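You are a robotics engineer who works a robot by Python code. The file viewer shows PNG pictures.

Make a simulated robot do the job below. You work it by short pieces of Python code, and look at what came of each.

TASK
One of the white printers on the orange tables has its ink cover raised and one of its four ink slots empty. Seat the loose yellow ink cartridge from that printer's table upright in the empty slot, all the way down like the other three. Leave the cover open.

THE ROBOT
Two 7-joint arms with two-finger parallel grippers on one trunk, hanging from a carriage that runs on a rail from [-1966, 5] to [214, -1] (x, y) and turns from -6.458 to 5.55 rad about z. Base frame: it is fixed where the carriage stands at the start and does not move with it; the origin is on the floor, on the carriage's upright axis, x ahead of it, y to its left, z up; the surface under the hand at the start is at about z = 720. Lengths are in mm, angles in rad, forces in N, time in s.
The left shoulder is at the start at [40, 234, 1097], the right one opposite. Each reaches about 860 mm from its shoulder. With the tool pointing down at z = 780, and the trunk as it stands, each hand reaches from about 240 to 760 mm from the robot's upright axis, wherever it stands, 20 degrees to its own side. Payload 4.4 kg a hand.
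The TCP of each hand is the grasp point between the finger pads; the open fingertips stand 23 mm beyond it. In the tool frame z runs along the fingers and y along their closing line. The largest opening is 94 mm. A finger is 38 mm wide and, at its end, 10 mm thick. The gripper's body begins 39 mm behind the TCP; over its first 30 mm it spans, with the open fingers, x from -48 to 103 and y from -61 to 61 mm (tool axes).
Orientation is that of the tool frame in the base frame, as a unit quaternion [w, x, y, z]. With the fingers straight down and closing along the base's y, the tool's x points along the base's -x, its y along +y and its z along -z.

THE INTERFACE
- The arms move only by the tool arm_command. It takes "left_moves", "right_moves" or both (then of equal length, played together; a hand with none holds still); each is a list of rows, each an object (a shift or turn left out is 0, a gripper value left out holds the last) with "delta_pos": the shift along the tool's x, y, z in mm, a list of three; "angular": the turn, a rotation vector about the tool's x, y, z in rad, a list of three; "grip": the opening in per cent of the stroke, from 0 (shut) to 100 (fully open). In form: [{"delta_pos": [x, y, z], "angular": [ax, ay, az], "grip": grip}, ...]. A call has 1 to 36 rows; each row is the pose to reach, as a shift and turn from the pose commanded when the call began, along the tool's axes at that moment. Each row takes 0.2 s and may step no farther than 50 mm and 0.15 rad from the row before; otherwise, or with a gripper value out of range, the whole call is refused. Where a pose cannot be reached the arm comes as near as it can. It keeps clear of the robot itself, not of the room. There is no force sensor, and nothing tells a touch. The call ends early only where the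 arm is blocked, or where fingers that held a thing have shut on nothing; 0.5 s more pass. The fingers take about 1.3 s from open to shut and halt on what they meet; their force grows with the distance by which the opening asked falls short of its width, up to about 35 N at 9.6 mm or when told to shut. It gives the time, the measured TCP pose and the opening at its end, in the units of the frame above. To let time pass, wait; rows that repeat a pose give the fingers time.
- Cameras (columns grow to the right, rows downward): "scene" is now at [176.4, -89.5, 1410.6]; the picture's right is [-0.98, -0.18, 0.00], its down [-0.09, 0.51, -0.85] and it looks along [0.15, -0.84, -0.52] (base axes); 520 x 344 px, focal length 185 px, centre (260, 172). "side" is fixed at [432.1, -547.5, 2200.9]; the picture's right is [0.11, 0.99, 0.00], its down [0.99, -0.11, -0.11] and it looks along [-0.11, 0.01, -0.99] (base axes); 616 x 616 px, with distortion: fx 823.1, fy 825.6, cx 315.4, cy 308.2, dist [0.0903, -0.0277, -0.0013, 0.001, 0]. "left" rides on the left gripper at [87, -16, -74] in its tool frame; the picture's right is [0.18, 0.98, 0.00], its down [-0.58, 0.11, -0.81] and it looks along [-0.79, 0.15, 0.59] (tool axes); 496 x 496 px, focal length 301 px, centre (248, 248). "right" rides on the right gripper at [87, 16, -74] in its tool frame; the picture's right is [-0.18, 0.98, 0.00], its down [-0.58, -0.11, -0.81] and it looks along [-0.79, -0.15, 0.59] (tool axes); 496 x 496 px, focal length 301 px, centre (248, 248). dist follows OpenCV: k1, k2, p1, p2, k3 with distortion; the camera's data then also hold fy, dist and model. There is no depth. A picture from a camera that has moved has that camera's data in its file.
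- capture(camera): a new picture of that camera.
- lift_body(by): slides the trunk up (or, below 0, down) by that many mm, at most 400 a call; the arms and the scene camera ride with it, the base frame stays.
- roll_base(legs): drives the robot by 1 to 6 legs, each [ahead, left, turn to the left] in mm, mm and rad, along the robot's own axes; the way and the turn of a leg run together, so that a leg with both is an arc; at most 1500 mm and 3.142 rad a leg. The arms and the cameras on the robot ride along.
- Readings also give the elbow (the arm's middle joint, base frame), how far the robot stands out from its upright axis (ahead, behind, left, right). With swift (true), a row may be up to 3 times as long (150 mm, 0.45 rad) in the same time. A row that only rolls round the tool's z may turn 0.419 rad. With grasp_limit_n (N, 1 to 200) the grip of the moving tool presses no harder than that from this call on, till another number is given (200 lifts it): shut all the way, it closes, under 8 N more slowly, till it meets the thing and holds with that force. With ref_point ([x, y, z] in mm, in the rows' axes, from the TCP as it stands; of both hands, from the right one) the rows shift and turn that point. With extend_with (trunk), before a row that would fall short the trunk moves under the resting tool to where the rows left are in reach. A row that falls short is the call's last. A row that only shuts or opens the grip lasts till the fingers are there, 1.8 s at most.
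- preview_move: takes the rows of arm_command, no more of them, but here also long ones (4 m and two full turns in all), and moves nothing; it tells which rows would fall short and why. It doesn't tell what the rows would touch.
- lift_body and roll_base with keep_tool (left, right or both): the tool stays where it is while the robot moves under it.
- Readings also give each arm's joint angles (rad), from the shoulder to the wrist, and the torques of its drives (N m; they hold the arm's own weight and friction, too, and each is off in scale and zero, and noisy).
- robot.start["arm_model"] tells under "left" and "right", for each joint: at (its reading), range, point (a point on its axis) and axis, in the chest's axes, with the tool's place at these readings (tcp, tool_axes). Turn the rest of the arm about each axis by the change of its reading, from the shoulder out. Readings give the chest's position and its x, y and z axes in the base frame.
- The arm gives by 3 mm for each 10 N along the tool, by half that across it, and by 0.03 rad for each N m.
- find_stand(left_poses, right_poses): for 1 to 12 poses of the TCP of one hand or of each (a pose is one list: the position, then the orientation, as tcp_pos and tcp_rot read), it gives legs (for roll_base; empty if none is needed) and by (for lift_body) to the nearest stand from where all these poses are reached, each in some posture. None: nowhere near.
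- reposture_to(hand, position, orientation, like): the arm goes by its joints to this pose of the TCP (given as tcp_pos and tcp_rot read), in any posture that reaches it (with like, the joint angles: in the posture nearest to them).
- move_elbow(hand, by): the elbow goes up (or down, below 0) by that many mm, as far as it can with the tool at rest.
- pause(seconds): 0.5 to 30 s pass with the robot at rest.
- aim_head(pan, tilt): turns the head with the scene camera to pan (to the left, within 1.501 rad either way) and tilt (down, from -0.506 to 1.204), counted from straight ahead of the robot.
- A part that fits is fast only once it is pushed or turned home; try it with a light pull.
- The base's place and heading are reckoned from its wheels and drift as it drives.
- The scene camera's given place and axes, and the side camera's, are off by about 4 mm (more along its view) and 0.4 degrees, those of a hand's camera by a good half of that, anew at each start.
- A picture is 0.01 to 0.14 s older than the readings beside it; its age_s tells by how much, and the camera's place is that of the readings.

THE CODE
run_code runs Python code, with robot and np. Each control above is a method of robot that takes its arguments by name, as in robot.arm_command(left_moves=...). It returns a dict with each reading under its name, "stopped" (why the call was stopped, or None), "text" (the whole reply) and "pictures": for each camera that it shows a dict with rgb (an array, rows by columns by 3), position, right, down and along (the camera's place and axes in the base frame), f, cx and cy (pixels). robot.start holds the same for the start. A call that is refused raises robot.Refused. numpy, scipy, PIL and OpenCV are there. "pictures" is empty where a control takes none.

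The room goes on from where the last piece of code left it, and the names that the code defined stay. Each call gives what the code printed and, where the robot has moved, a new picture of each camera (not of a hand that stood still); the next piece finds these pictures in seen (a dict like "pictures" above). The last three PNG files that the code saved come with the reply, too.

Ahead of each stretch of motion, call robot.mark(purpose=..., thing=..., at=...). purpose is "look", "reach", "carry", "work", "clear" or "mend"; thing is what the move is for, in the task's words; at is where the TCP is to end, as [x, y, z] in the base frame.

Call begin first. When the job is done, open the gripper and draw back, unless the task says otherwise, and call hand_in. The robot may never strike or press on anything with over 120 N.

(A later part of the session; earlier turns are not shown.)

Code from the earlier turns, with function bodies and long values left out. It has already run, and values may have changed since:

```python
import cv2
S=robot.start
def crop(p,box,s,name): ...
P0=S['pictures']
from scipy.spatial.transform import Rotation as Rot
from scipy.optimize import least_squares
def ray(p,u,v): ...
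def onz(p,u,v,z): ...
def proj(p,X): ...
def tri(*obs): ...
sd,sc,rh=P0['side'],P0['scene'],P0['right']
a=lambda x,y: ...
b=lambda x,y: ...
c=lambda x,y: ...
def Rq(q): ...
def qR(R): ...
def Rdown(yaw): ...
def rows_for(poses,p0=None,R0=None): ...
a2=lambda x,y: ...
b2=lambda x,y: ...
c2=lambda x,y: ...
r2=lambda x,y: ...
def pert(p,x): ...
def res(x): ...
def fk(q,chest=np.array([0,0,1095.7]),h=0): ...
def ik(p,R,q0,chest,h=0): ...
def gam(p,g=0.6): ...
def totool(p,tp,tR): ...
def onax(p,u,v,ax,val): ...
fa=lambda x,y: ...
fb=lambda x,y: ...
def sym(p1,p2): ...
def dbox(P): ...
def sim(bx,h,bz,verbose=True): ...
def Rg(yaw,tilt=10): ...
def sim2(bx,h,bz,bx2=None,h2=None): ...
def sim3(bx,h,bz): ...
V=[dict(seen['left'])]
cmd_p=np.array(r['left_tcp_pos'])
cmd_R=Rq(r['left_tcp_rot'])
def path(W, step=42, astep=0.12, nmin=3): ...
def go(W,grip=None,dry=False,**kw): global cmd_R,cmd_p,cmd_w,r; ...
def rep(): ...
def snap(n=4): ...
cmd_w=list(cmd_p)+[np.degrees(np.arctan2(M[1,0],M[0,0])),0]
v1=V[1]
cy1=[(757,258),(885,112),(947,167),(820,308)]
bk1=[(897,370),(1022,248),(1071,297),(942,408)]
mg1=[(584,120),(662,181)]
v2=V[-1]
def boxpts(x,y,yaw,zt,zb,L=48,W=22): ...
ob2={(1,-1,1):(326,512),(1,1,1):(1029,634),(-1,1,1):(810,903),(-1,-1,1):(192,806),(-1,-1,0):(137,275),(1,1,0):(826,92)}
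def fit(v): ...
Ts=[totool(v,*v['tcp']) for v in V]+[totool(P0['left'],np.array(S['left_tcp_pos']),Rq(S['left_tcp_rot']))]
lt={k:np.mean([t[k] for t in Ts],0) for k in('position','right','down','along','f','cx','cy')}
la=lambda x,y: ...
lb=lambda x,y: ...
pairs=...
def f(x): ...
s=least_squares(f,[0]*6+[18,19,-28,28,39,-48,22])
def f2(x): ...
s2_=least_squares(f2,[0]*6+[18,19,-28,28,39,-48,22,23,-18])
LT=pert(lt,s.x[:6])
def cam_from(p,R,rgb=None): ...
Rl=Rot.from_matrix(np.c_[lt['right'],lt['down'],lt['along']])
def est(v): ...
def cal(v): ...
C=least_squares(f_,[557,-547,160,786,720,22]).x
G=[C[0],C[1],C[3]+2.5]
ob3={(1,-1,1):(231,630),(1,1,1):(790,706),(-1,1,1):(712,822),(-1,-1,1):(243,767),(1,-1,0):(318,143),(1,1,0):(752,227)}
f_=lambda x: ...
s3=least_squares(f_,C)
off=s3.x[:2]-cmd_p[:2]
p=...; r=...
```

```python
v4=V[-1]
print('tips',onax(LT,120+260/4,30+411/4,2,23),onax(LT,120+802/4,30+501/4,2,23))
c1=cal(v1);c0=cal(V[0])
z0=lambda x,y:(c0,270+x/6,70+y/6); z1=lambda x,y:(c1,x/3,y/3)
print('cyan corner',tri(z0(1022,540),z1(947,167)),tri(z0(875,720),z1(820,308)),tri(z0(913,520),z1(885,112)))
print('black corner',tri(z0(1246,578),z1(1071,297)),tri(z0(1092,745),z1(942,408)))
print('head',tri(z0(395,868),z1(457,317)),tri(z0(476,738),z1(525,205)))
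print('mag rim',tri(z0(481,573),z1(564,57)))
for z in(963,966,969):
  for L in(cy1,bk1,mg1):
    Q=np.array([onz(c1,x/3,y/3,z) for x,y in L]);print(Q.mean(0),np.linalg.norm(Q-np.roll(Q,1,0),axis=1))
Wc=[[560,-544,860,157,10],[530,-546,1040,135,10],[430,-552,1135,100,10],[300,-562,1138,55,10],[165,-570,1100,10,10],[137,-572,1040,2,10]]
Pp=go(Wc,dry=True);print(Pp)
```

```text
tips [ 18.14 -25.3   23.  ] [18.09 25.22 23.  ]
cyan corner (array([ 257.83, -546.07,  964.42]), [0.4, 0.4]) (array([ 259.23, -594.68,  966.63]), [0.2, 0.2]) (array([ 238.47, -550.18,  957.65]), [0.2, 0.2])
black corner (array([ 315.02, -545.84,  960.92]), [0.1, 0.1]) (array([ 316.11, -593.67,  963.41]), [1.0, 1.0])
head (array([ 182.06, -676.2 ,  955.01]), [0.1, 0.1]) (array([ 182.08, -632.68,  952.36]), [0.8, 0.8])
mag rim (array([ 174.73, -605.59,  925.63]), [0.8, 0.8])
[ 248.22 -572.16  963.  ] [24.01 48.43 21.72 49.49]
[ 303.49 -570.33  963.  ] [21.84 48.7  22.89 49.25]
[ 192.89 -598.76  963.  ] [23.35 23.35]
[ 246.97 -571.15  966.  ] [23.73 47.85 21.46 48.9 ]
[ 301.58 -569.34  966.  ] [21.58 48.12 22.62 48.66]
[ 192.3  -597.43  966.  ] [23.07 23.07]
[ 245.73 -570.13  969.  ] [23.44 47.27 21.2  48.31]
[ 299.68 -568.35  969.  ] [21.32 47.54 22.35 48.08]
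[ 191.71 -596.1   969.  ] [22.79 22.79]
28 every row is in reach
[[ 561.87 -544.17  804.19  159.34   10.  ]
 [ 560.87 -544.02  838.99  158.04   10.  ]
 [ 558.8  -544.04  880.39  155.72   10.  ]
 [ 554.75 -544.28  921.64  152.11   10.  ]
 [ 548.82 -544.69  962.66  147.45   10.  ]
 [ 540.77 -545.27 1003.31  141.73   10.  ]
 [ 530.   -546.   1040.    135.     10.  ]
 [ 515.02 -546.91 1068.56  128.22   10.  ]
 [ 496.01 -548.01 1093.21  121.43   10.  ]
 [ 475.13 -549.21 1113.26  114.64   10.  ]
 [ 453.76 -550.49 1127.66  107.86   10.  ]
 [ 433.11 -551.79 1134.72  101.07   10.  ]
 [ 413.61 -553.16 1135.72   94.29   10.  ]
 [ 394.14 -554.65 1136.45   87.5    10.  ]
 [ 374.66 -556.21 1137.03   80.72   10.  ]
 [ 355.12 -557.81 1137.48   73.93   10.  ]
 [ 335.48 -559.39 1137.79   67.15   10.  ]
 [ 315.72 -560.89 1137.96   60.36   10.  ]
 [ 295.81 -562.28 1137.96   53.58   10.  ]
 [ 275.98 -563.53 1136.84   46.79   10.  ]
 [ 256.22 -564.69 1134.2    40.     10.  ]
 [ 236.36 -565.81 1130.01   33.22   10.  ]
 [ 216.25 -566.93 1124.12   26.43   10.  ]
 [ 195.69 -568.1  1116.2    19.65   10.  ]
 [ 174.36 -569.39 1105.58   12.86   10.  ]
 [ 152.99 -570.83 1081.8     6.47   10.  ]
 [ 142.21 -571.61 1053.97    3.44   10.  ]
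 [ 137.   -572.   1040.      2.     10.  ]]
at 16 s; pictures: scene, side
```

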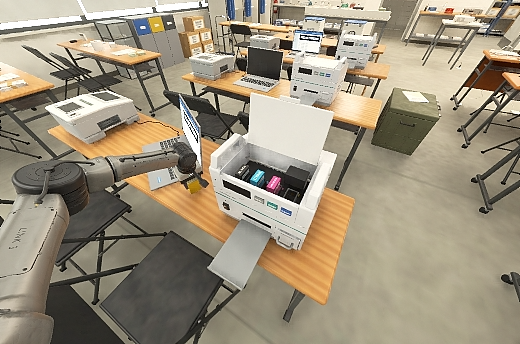

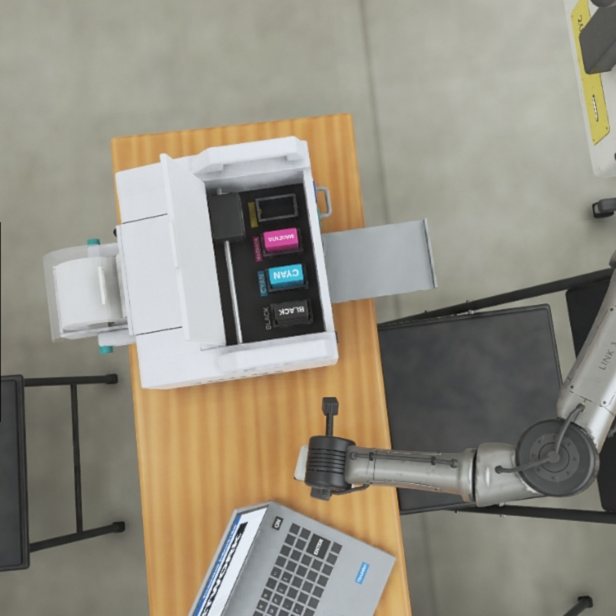

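```python
Wc[-1]=[138,-574,1035,2,10]
robot.mark(purpose='carry',thing='yellow ink cartridge',at=[138,-574,1035])
go(Wc,astep=0.135)
p=snap();crop(gam(p,0.7),(120,0,400,270),4,'a.png')
```

```text
stopped None t 21.1 pos [136.5, -572.3, 1036.5] yaw 1.84 tilt 9.87 roll -0.04 w 49.2 
 elbow [407.4, -359.1, 1155.6] q [1.747, 0.529, -1.562, 1.504, 1.813, -1.536, -0.585] tau [21.33, 0.17, 7.13, -5.05, 0.02, -0.26, 0.06] chest [-0.6, -1.0, 1096.0]
at 21 s; pictures: scene, left, side, a.png
```

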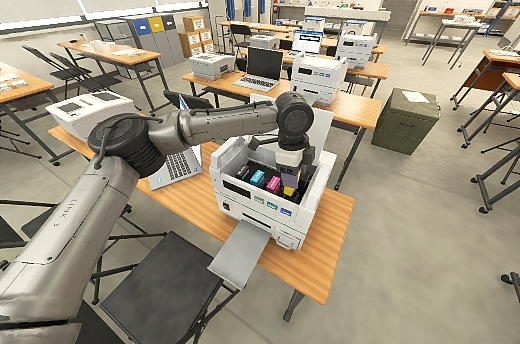

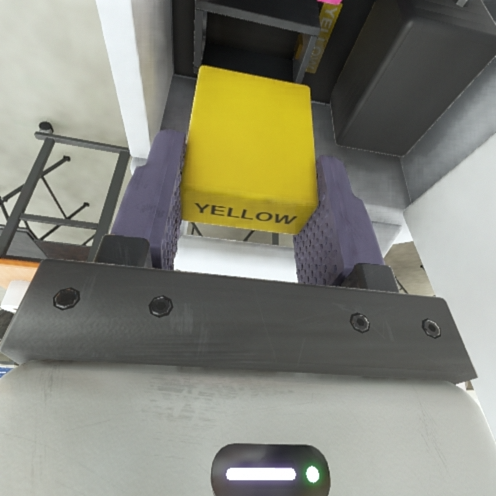

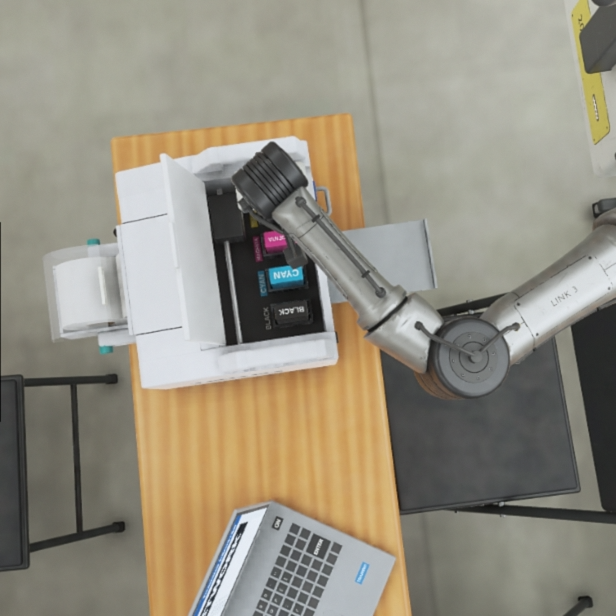

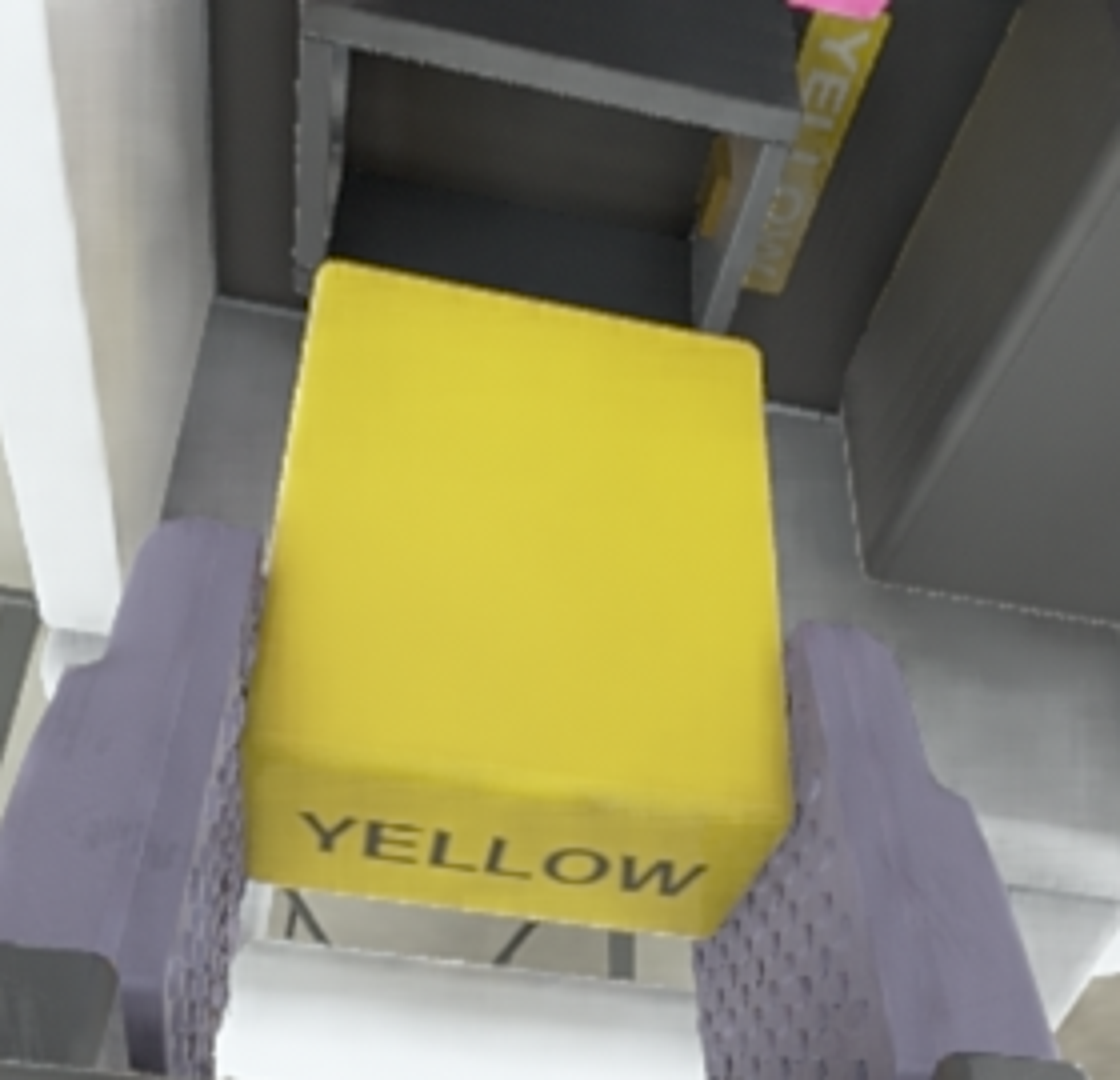

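```python
v5=V[-1]
crop(gam(v5,0.55),(185,0,335,100),9,'a.png')
# cartridge in the hand (level frame at the TCP)
ob4={(1,-1,1):(238,626),(1,1,1):(797,702),(-1,1,1):(716,819),(-1,-1,1):(247,761),(1,-1,0):(321,138),(1,1,0):(760,223)}
for L in(48,49,50):
    f_=lambda x:np.concatenate([proj(cam_from(np.zeros(3),Rg(0)),boxpts(*x[:5],L,x[5])[k])[0]-[120+u/4,30+w/4] for k,(u,w) in ob4.items()])
    s4=least_squares(f_,[0,0,0,-3,-67,22]);print(L,s4.x,np.abs(s4.fun).max())
c5=cal(v5);print(est(v5)[0],cmd_p)
for z in(922,926,930):
    Q=np.array([onz(c5,120+x/4,y/4,z) for x,y in[(301,2),(803,113),(333,44),(765,140),(295,292)]]);print(z,Q.tolist(),np.linalg.norm(Q[0]-Q[1]),np.linalg.norm(Q[2]-Q[3]))
print(tri(z0(405,563),(c5,120+803/4,113/4)))
print('head',tri((c5,120+866/4,580/4),z1(270,-5)))
print('mag',tri((c5,120+880/4,20/4),z1(584,120)))
```

```text
48 [  1.36   0.13   0.32  -3.8  -67.43  21.72] 0.5224485505409575
49 [ -0.58  -0.16   0.32  -5.06 -70.02  22.17] 0.5224484091670547
50 [ -2.51  -0.46   0.32  -6.33 -72.61  22.62] 0.5224486335638971
[ 136.4  -573.18 1036.24] [ 138. -574. 1035.]
922 [[147.97825379382587, -540.966327585253, 922.0], [150.61497340913752, -604.9270326979056, 922.0], [144.4164152193007, -545.1288935841219, 922.0], [146.4855621741294, -601.4723220257582, 922.0], [110.86399993708628, -542.2414596610313, 922.0]] 64.0150301791499 56.381409149456964
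926 [[149.8923664168443, -541.3118572140014, 926.0], [152.46756621967486, -603.7802342983563, 926.0], [146.41363248489108, -545.3773024275567, 926.0], [148.4345022046593, -600.4061287658275, 926.0], [113.64406050708588, -542.5572379708548, 926.0]] 62.521434641070506 55.06592088208309
930 [[151.80647903986278, -541.6573868427497, 930.0], [154.32015903021218, -602.633435898807, 930.0], [148.4108497504815, -545.6257112709915, 930.0], [150.38344223518922, -599.3399355058967, 930.0], [116.42412107708552, -542.8730162806784, 930.0]] 61.02783910299122 53.75043261470933
(array([ 153.99, -603.01,  929.59]), [0.3, 0.3])
head (array([ 112.92, -627.98,  959.27]), [1.2, 1.2])
mag (array([ 180.48, -595.75,  968.98]), [0.9, 0.9])
at 21 s; pictures: a.png
```

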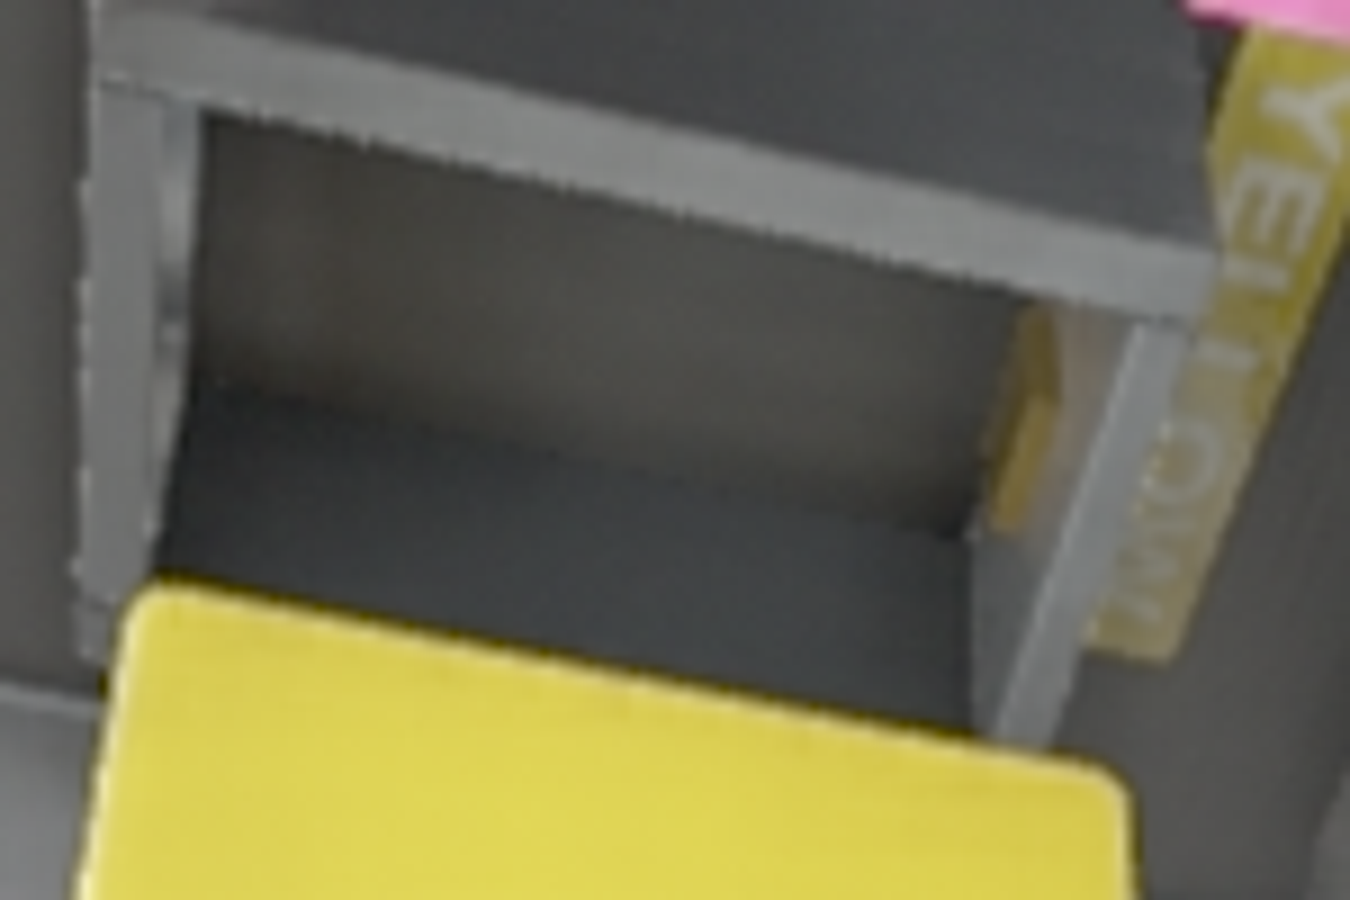

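```python
robot.mark(purpose='carry',thing='yellow ink cartridge',at=[135.7,-574.2,1005])
go([[135.7,-574.2,1005,2.2,10]],step=15)
p=snap();v6=p;crop(gam(v6,0.55),(180,10,340,120),8,'a.png');print(est(v6)[0])
```

```text
stopped None t 22.4 pos [136.0, -575.3, 1005.9] yaw 1.96 tilt 9.87 roll 0.06 w 49.2 
 elbow [409.3, -362.2, 1140.7] q [1.7, 0.531, -1.573, 1.517, 1.773, -1.496, -0.583] tau [21.45, 0.47, 7.15, -4.14, 0.02, -0.34, 0.1] chest [-0.5, -1.0, 1095.9]
[ 136.19 -575.71 1005.83]
at 22 s; pictures: scene, left, side, a.png
```

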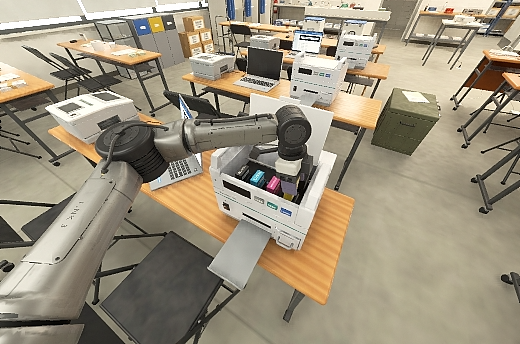

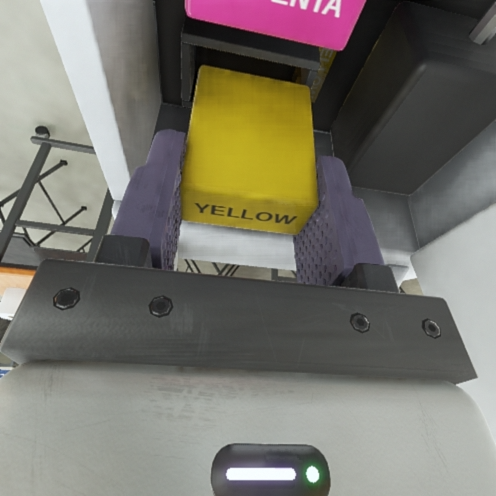

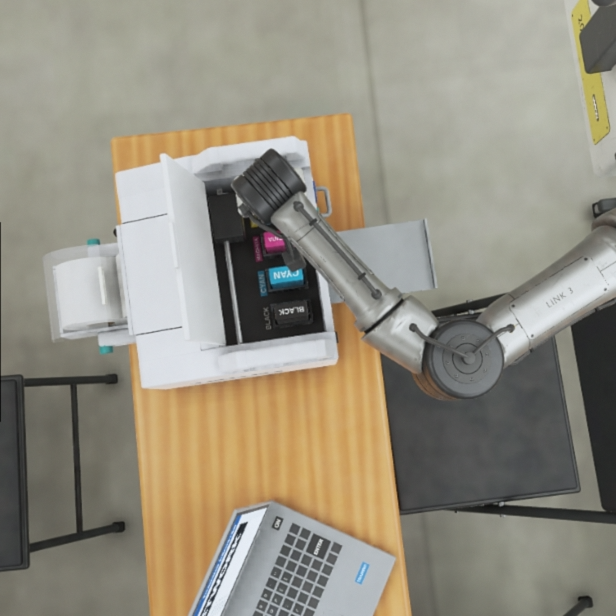

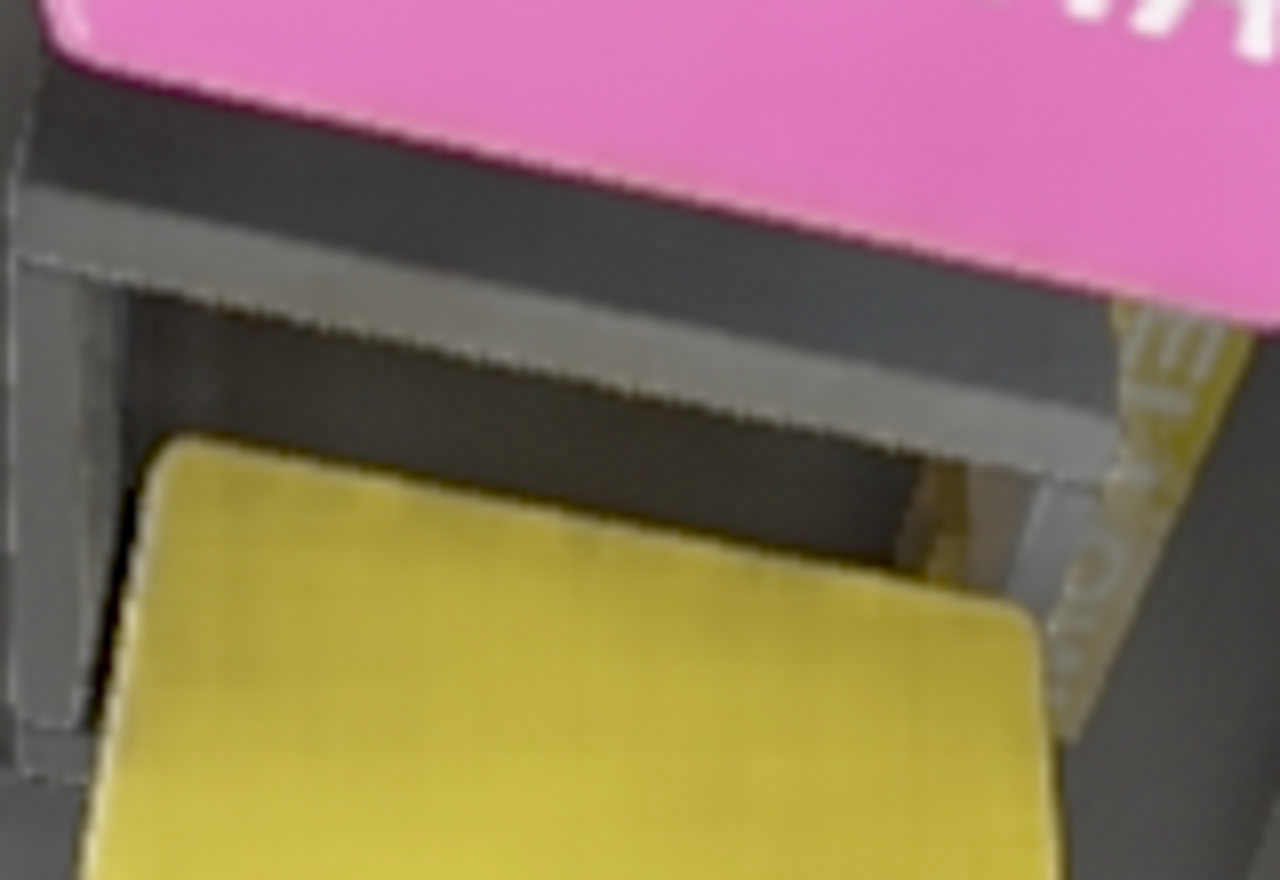

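```python
c6=cal(v6);T6=est(v6)[0]
e5=lambda x,y:np.array([185+x/9,y/9]);e6=lambda x,y:np.array([180+x/8,10+y/8])
# (sx,sy,outer x?,outer y?) ; sy=-1 is the printer's front
ft=[((1,-1,1,1),e5(92,-5),e6(12,176)),((1,1,1,1),e5(1224,254),e6(1123,417)),((1,-1,0,0),e5(167,100),e6(85,280)),((1,1,0,0),e5(1133,318),e6(1036,478)),((-1,-1,1,1),e5(80,655),e6(16,772)),((-1,-1,0,1),e5(78,600),e6(12,722)),((-1,-1,0,0),None,e6(80,733))]
def g(x):
    R=Rdown(x[3]).as_matrix();o=list(x[7:10]/1.0)+list(x[10:13]/.15);cc=pert(c5,x[7:13])
    for (sx,sy,ox,oy),u5,u6 in ft:
        X=x[:3]+R[:,0]*sx*(x[4]/2+ox*x[6])+R[:,1]*sy*(x[5]/2+oy*x[6])
        if u5 is not None:o+=list((proj(cc,X)[0]-u5)/.5)
        o+=list((proj(c6,X)[0]-u6)/.5)
    return np.array(o)
sg=least_squares(g,[134,-573,928,2,28,55,4]+[0]*6);print(sg.x,np.abs(sg.fun).max(),np.sqrt(np.diag(np.linalg.inv(sg.jac.T@sg.jac)))[:7])
for Lin in(53,54,55,56):
    s_=least_squares(lambda x:np.r_[g(x),(x[5]-Lin)*50],sg.x);print(Lin,s_.x[:7],round(s_.cost,1),'rel',s_.x[:3]-T6)
crop(gam(v6,0.7),(160,0,390,110),6,'a.png')
for z in(961,963,965,967):
    Q=np.array([onz(c6,186.3,17.5,z),onz(c6,343,52,z)]);print(z,Q.mean(0),np.linalg.norm(Q[0]-Q[1]))
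print('floor',[onz(c5,*e5(975,540),z) for z in(895,900,905)])
print('front wall',tri((c5,120+128/4,628/4),(c6,127,197)),[onz(c6,62,0,z) for z in (970,980,990)])
```

```text
[ 131.11 -573.65  922.09    1.89   29.54   55.85    4.16    0.43    0.01
   -0.01    0.01    0.      0.  ] 1.3128707980561103 [4.15 0.66 5.95 0.15 1.24 2.31 0.19]
53 [ 136.21 -572.85  929.41    1.89   28.04   53.      3.96] 6.2 rel [  0.03   2.85 -76.43]
54 [ 134.42 -573.14  926.84    1.89   28.57   54.      4.03] 5.8 rel [ -1.76   2.57 -78.99]
55 [ 132.63 -573.42  924.27    1.89   29.1    55.      4.1 ] 5.5 rel [ -3.56   2.29 -81.56]
56 [ 130.83 -573.7   921.7     1.89   29.63   56.      4.17] 5.5 rel [ -5.35   2.01 -84.13]
961 [ 176.84 -572.35  961.  ] 50.49060594126365
963 [ 177.87 -572.06  963.  ] 49.50105845536051
965 [ 178.91 -571.78  965.  ] 48.51151096945737
967 [ 179.95 -571.5   967.  ] 47.52196348355411
floor [array([ 116.51, -603.33,  895.  ]), array([ 119.37, -602.13,  900.  ]), array([ 122.23, -600.93,  905.  ])]
front wall (array([  95.98, -524.69,  976.51]), [2.3, 2.3]) [array([ 177.17, -515.5 ,  970.  ]), array([ 182.82, -520.07,  980.  ]), array([ 188.47, -524.63,  990.  ])]
at 22 s; pictures: a.png
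```

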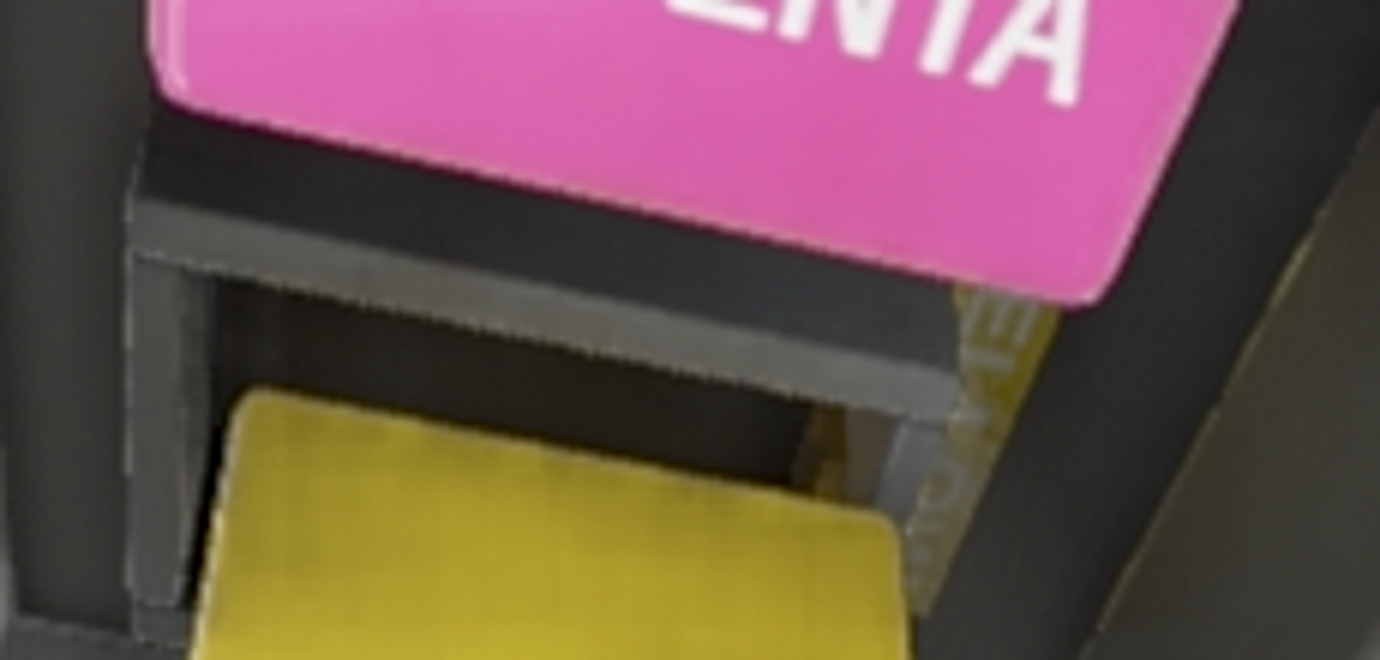

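```python
robot.mark(purpose='carry',thing='yellow ink cartridge',at=[133.2,-572.0,989])
go([[133.2,-572.0,1001.5,2.0,10],[133.2,-572.0,989,2.0,10]],step=6)
p=snap();v7=p;crop(gam(v7,0.55),(150,0,390,250),4,'a.png');print(est(v7)[0])
```

```text
stopped None t 23.6 pos [133.0, -572.5, 988.5] yaw 1.96 tilt 9.76 roll 0.06 w 49.2 
 elbow [409.7, -364.3, 1129.9] q [1.674, 0.532, -1.58, 1.534, 1.752, -1.473, -0.571] tau [21.11, 0.63, 7.32, -3.99, 0.05, -0.33, 0.11] chest [-0.4, -1.0, 1095.9]
[ 132.72 -573.15  989.06]
at 24 s; pictures: scene, left, side, a.png
```

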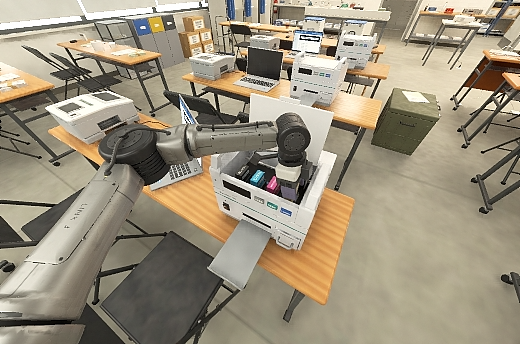

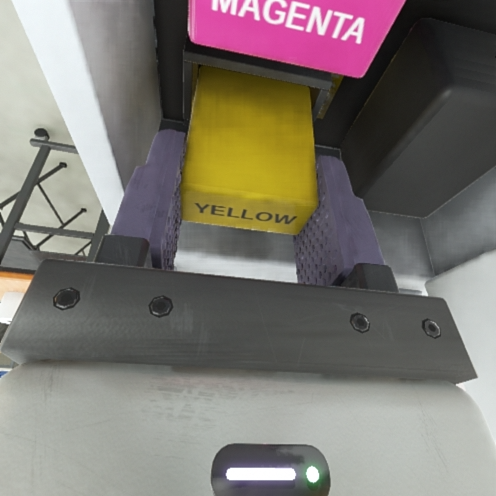

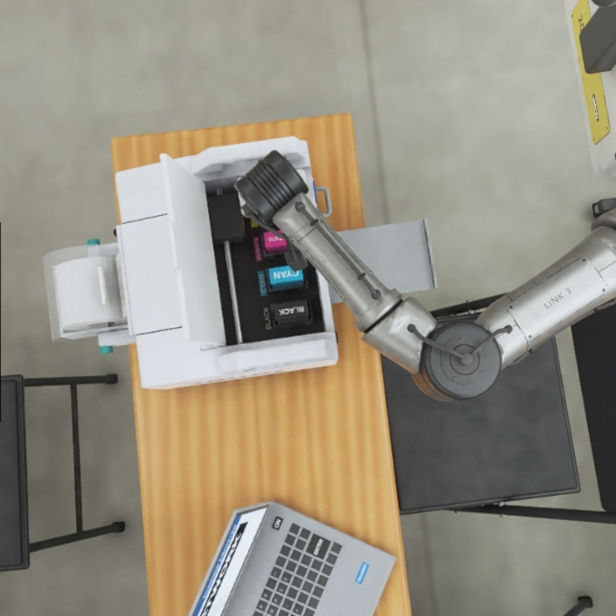

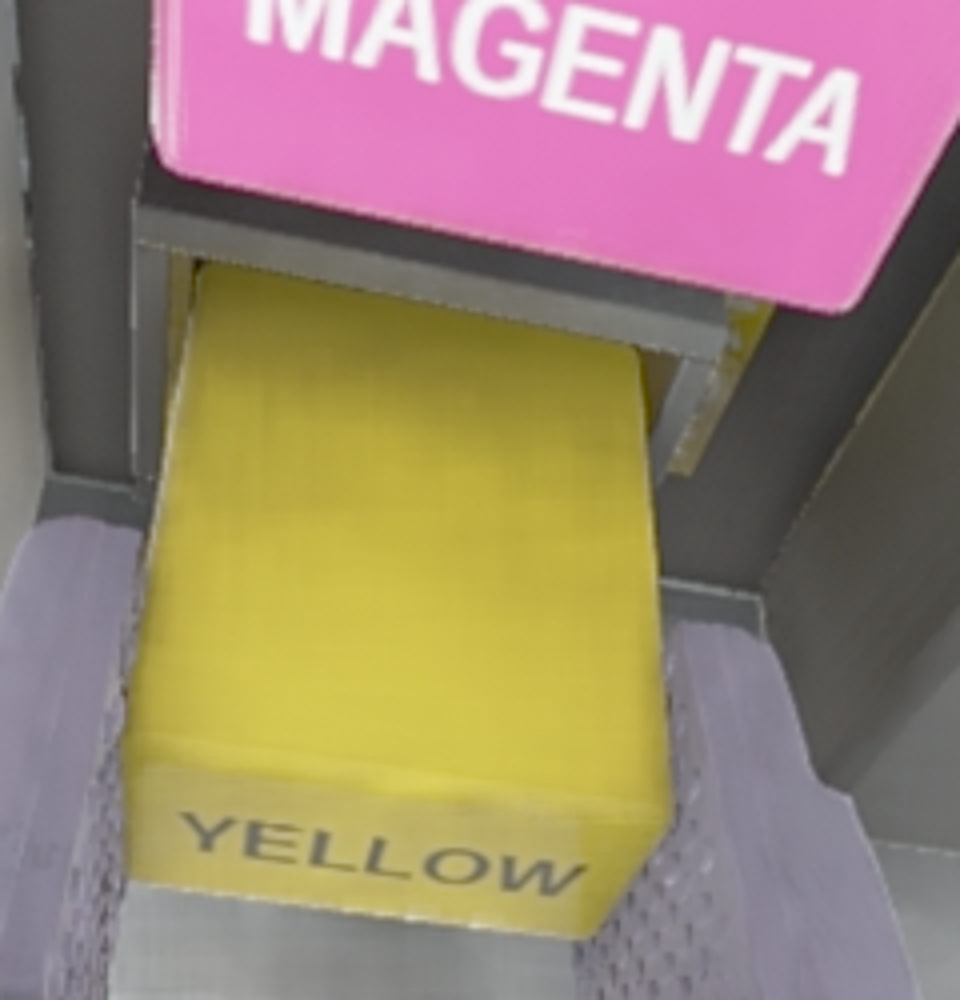

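```python
tau0=np.array(r['left_joint torques'])
def force():
    q=np.array(r['left_joint angles']);ch=np.array(r['chest position']);h=-1.535
    p0=fk(q,ch,h)[0];J=np.array([(fk(q+1e-4*np.eye(7)[i],ch,h)[0]-p0)/1e-4/1000 for i in range(7)])
    return np.linalg.lstsq(J,np.array(r['left_joint torques'])-tau0,rcond=None)[0]
robot.mark(purpose='work',thing='yellow ink cartridge',at=[133.2,-572.0,964.5])
go([[133.2,-572.0,964.5,2.0,10]],step=6)
p=snap();v8=p;crop(gam(v8,0.55),(150,0,420,250),4,'a.png');print(est(v8)[0],'F',force())
```

```text
stopped None t 25.0 pos [133.7, -573.4, 969.1] yaw 1.96 tilt 9.99 roll 0.06 w 49.2 
 elbow [414.1, -361.3, 1119.9] q [1.641, 0.538, -1.587, 1.539, 1.726, -1.449, -0.574] tau [18.29, 0.7, 5.44, -4.08, -0.32, -0.25, 0.05] chest [-0.3, -1.3, 1096.1]
[ 133.77 -572.97  968.97] F [-0.12 -1.19 -5.42]
at 25 s; pictures: scene, left, side, a.png
```

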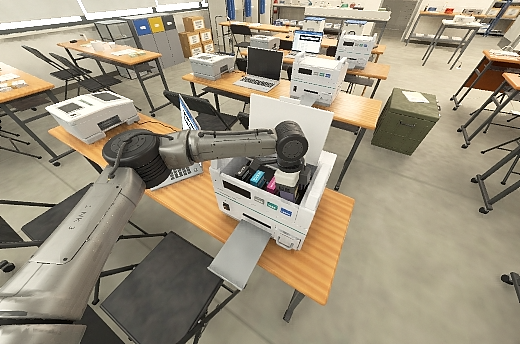

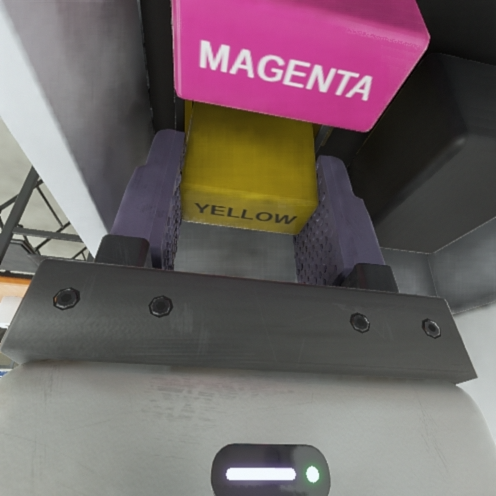

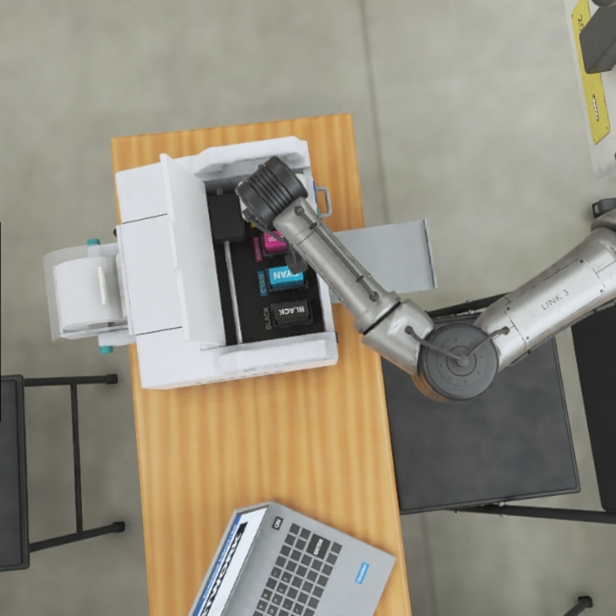

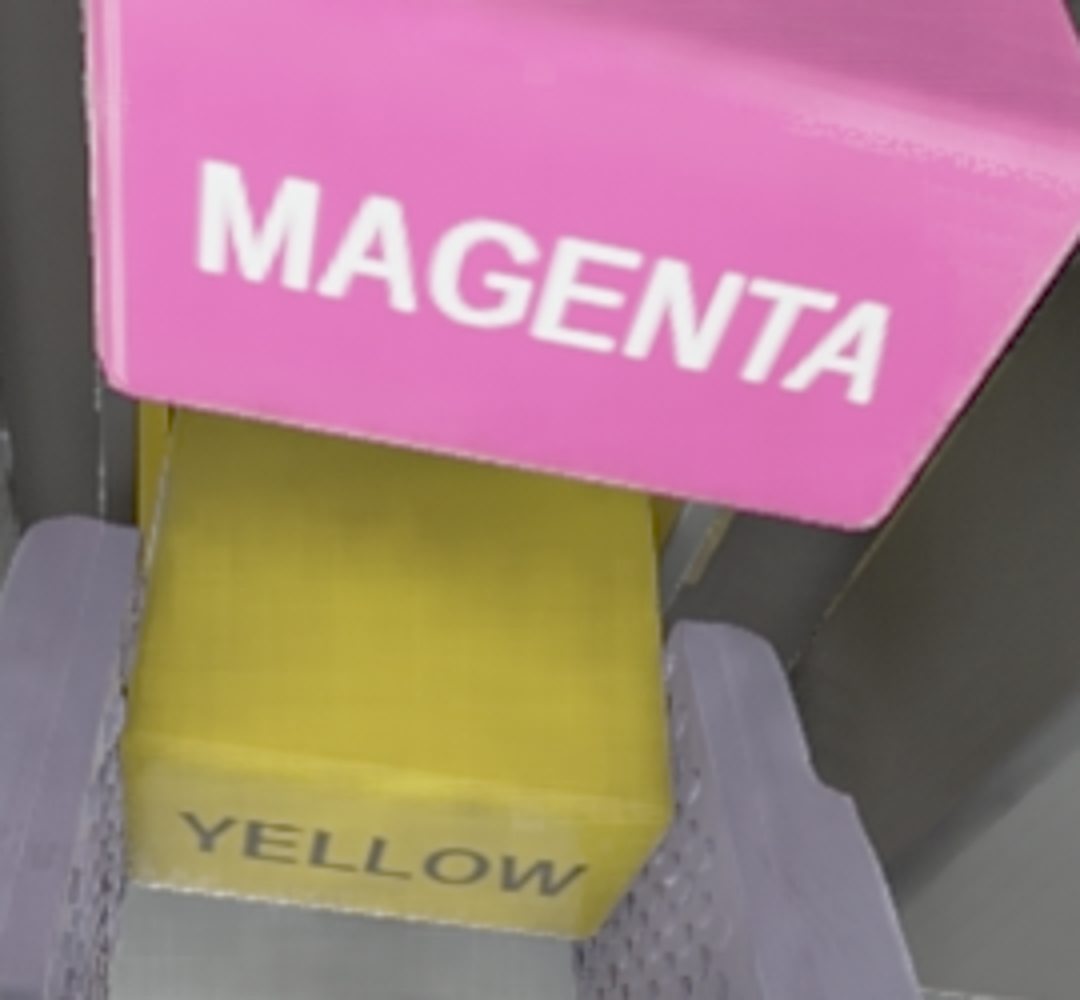

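```python
c8=cal(v8);e8=lambda x,y:(150+x/4,y/4)
def zfit(c_,p1,p2,L):
    s_=least_squares(lambda z:np.linalg.norm(onz(c_,*p1,z[0])-onz(c_,*p2,z[0]))-L,[965.]);z=s_.x[0]
    return (onz(c_,*p1,z)+onz(c_,*p2,z))/2
for L in(48,49):
    print(L,'magenta far edge',zfit(c8,e8(101,390),e8(868,535),L),'yellow far edge',zfit(c8,e8(126,881),e8(595,940),L),'near',zfit(c8,e8(118,747),e8(677,823),L))
print('mag from v7',zfit(cal(v7),e8(155,175),e8(852,320),48))
```

```text
48 magenta far edge [ 178.41 -570.8   964.78] yellow far edge [ 123.75 -573.3   964.9 ] near [ 145.91 -572.27  965.3 ]
49 magenta far edge [ 177.39 -571.12  963.51] yellow far edge [ 121.59 -573.67  963.63] near [ 144.21 -572.62  964.04]
mag from v7 [ 178.89 -571.68  965.97]
at 25 s; pictures: none, as the robot has not moved
```

```python
def rows_abs(L,grip=None):
    global cmd_p,cmd_R,cmd_w,r
    r=robot.arm_command(left_moves=rows_for([(x,cmd_R,grip) for x in L],cmd_p,cmd_R))
    cmd_p=np.array(L[-1],float);cmd_w=list(cmd_p)+cmd_w[3:];rep()
robot.mark(purpose='work',thing='yellow ink cartridge',at=[133.2,-572.0,961.5])
rows_abs([[133.2,-572,963],[133.2,-572,961.5]]);v9=snap();print(est(v9)[0],force())
robot.mark(purpose='work',thing='yellow ink cartridge',at=[133.2,-572.0,970.7])
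rows_abs([[133.2,-572,965],[133.2,-572,968.5],[133.2,-572,970.7]]);v10=snap();print(est(v10)[0],force())
def shift(va,vb,box):
    x0,y0,x1,y1=box
    A=cv2.cvtColor(va['rgb'].astype(np.uint8),cv2.COLOR_RGB2GRAY);B=cv2.cvtColor(vb['rgb'].astype(np.uint8),cv2.COLOR_RGB2GRAY)
    m=np.zeros_like(A);m[y0:y1,x0:x1]=255
    p0=cv2.goodFeaturesToTrack(A,30,0.05,4,mask=m);p1,st,_=cv2.calcOpticalFlowPyrLK(A,B,p0,None)
    return np.median((p1-p0)[:,0],0)
for v in(v9,v10): print('magenta px',shift(v8,v,(195,35,380,105)),'yellow px',shift(v8,v,(192,200,300,226)))
X=onz(c8,285,72,964.8);print('px per mm up',proj(c8,X-[0,0,1])-proj(c8,X))
```

```text
stopped None t 25.6 pos [133.7, -573.5, 969.1] yaw 1.96 tilt 9.99 roll 0.06 w 49.2 
 elbow [413.3, -364.4, 1123.0] q [1.649, 0.538, -1.604, 1.543, 1.735, -1.435, -0.574] tau [16.49, -0.17, 3.99, -4.12, -0.31, -0.33, 0.03] chest [0.3, -0.6, 1097.2]
[ 133.8  -573.08  968.95] [-1.53 -2.14 -9.32]
stopped None t 26.6 pos [133.1, -572.3, 972.3] yaw 1.96 tilt 9.76 roll 0.06 w 49.2 
 elbow [411.5, -364.0, 1120.7] q [1.655, 0.538, -1.6, 1.543, 1.735, -1.442, -0.571] tau [21.77, 0.72, 7.23, -3.82, 0.13, -0.4, 0.06] chest [-0.5, 0.1, 1096.1]
[ 133.76 -572.89  972.01] [0.46 0.91 0.99]
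magenta px [-0.65  0.25] yellow px [ 0.   -0.01]
magenta px [ 4.87 -8.04] yellow px [-0.01  0.  ]
px per mm up [[-0.09 -3.01]]
at 27 s; pictures: scene, side
```

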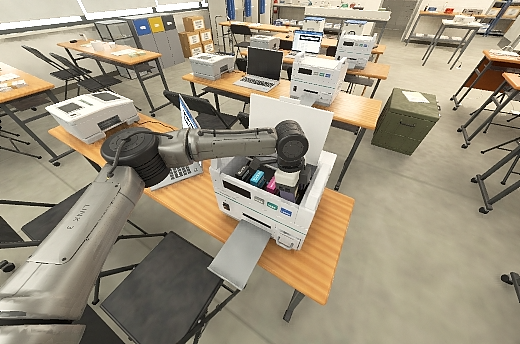

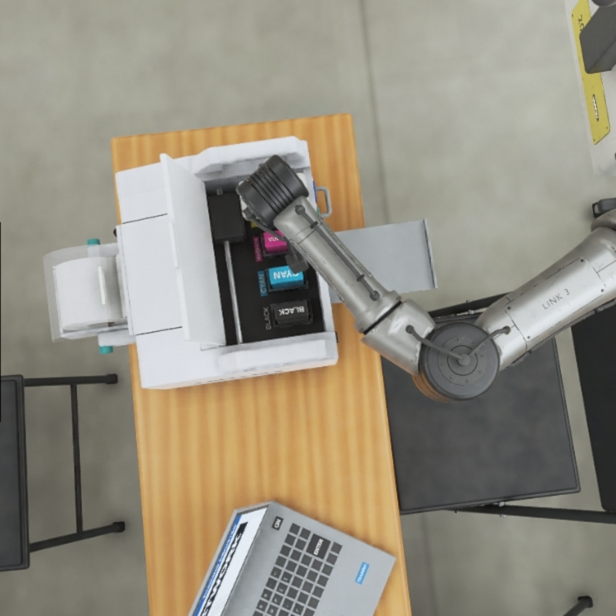

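```python
robot.mark(purpose='work',thing='yellow ink cartridge',at=[133.2,-572.2,956])
rows_abs([[133.2,-572.2,z] for z in(978,990,997,997,990,981,973,967,962,958,956)]);v11=snap();print(est(v11)[0],force())
print('magenta px',shift(v8,v11,(195,35,380,105)),'yellow px',shift(v8,v11,(192,200,300,226)))
if r['stopped'] is None:
    robot.mark(purpose='work',thing='yellow ink cartridge',at=[133.2,-572.2,969])
    rows_abs([[133.2,-572.2,z] for z in(961,965.5,968,969)]);v12=snap();print(est(v12)[0],force())
    print('magenta px',shift(v8,v12,(195,35,380,105)),'yellow px',shift(v8,v12,(192,200,300,226)))
crop(gam(V[-1],0.6),(100,0,450,280),3,'a.png')
```

```text
stopped None t 29.0 pos [133.9, -575.3, 969.2] yaw 1.94 tilt 10.10 roll -0.17 w 49.2 
 elbow [414.0, -362.2, 1123.6] q [1.651, 0.536, -1.604, 1.541, 1.738, -1.433, -0.574] tau [10.94, -0.42, 0.6, -4.53, -1.25, -0.18, 0.03] chest [0.4, -1.3, 1097.4]
[ 133.34 -574.61  969.21] [ -2.64  -5.84 -20.13]
magenta px [-1.37 -2.67] yellow px [-0.03 -0.01]
stopped None t 30.2 pos [134.1, -572.9, 970.7] yaw 1.94 tilt 9.75 roll -0.17 w 49.2 
 elbow [411.5, -360.1, 1121.3] q [1.653, 0.538, -1.602, 1.543, 1.735, -1.44, -0.572] tau [21.83, 0.69, 7.31, -4.16, -0.01, -0.32, 0.14] chest [-0.6, -0.4, 1096.3]
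[ 133.81 -572.96  970.4 ] [ 0.21 -0.37  0.83]
magenta px [ 4.31 -4.55] yellow px [0.01 0.01]
at 30 s; pictures: scene, side, a.png
```

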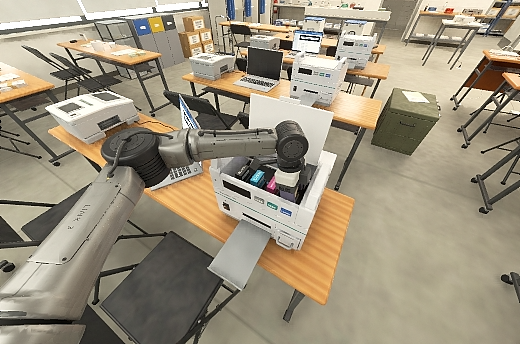

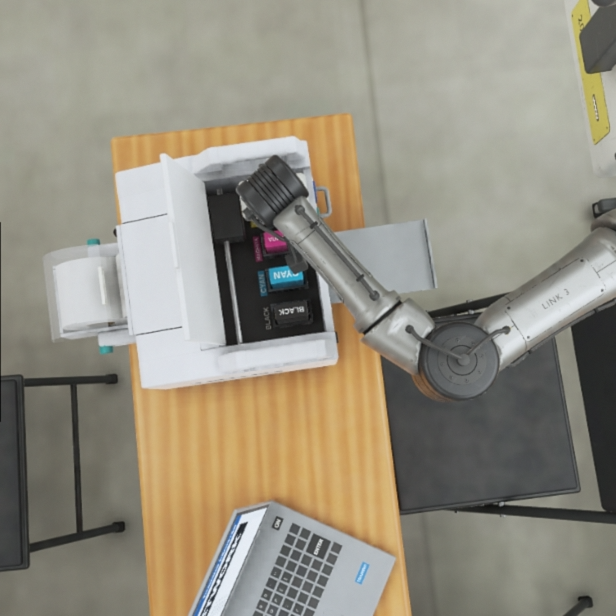

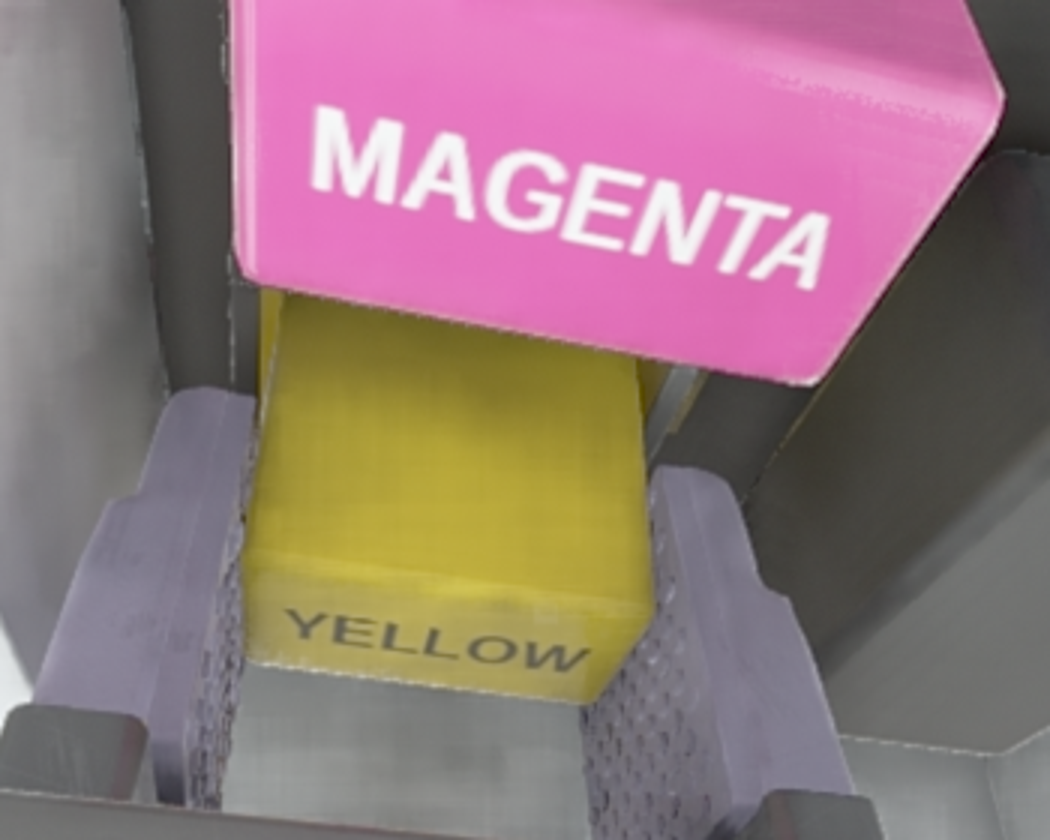

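```python
robot.mark(purpose='clear',thing='yellow ink cartridge',at=[150,-440,1130])
P_=[133.2,-572.4,966.8]
r=robot.arm_command(left_moves=rows_for([(P_,cmd_R,None),(P_,cmd_R,62)],cmd_p,cmd_R));cmd_p=np.array(P_);cmd_w=P_+cmd_w[3:];rep()
v13=snap();print('magenta px',shift(v8,v13,(195,35,380,105)),'yellow px',shift(v8,v13,(192,200,300,226)))
crop(gam(v13,0.55),(150,0,420,250),4,'a.png')
if r['stopped'] is None and r['left_gripper_width']>55:
    go([[133.5,-572.4,1010,2,10],[137,-562,1065,2,10],[150,-440,1130,2,10]],step=32)
    se=dict(sd);se['rgb']=np.mean([robot.capture(camera='side')['pictures']['side']['rgb'].astype(float) for _ in range(4)],0)
    crop(se,(200,170,340,350),6,'b.png')
    crop(robot.capture(camera='scene')['pictures']['scene'],(200,100,350,250),6,'c.png')
```

```text
stopped None t 31.0 pos [133.8, -572.8, 967.5] yaw 1.95 tilt 9.87 roll -0.05 w 58.0 
 elbow [409.6, -362.6, 1122.4] q [1.648, 0.538, -1.602, 1.543, 1.73, -1.436, -0.572] tau [21.39, 0.46, 7.04, -3.79, 0.03, -0.35, 0.1] chest [-0.6, -0.4, 1096.4]
magenta px [3.25 4.11] yellow px [1.18 3.75]
stopped None t 33.4 pos [150.3, -441.9, 1130.4] yaw 1.97 tilt 9.87 roll 0.17 w 58.0 
 elbow [464.8, -305.4, 1204.5] q [1.923, 0.709, -1.449, 1.916, 2.0, -1.637, -0.293] tau [17.29, -1.93, 6.46, -6.34, 0.16, -0.38, 0.01] chest [-0.6, -0.3, 1096.8]
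at 33 s; pictures: scene, left, side, a.png, b.png, c.png
```

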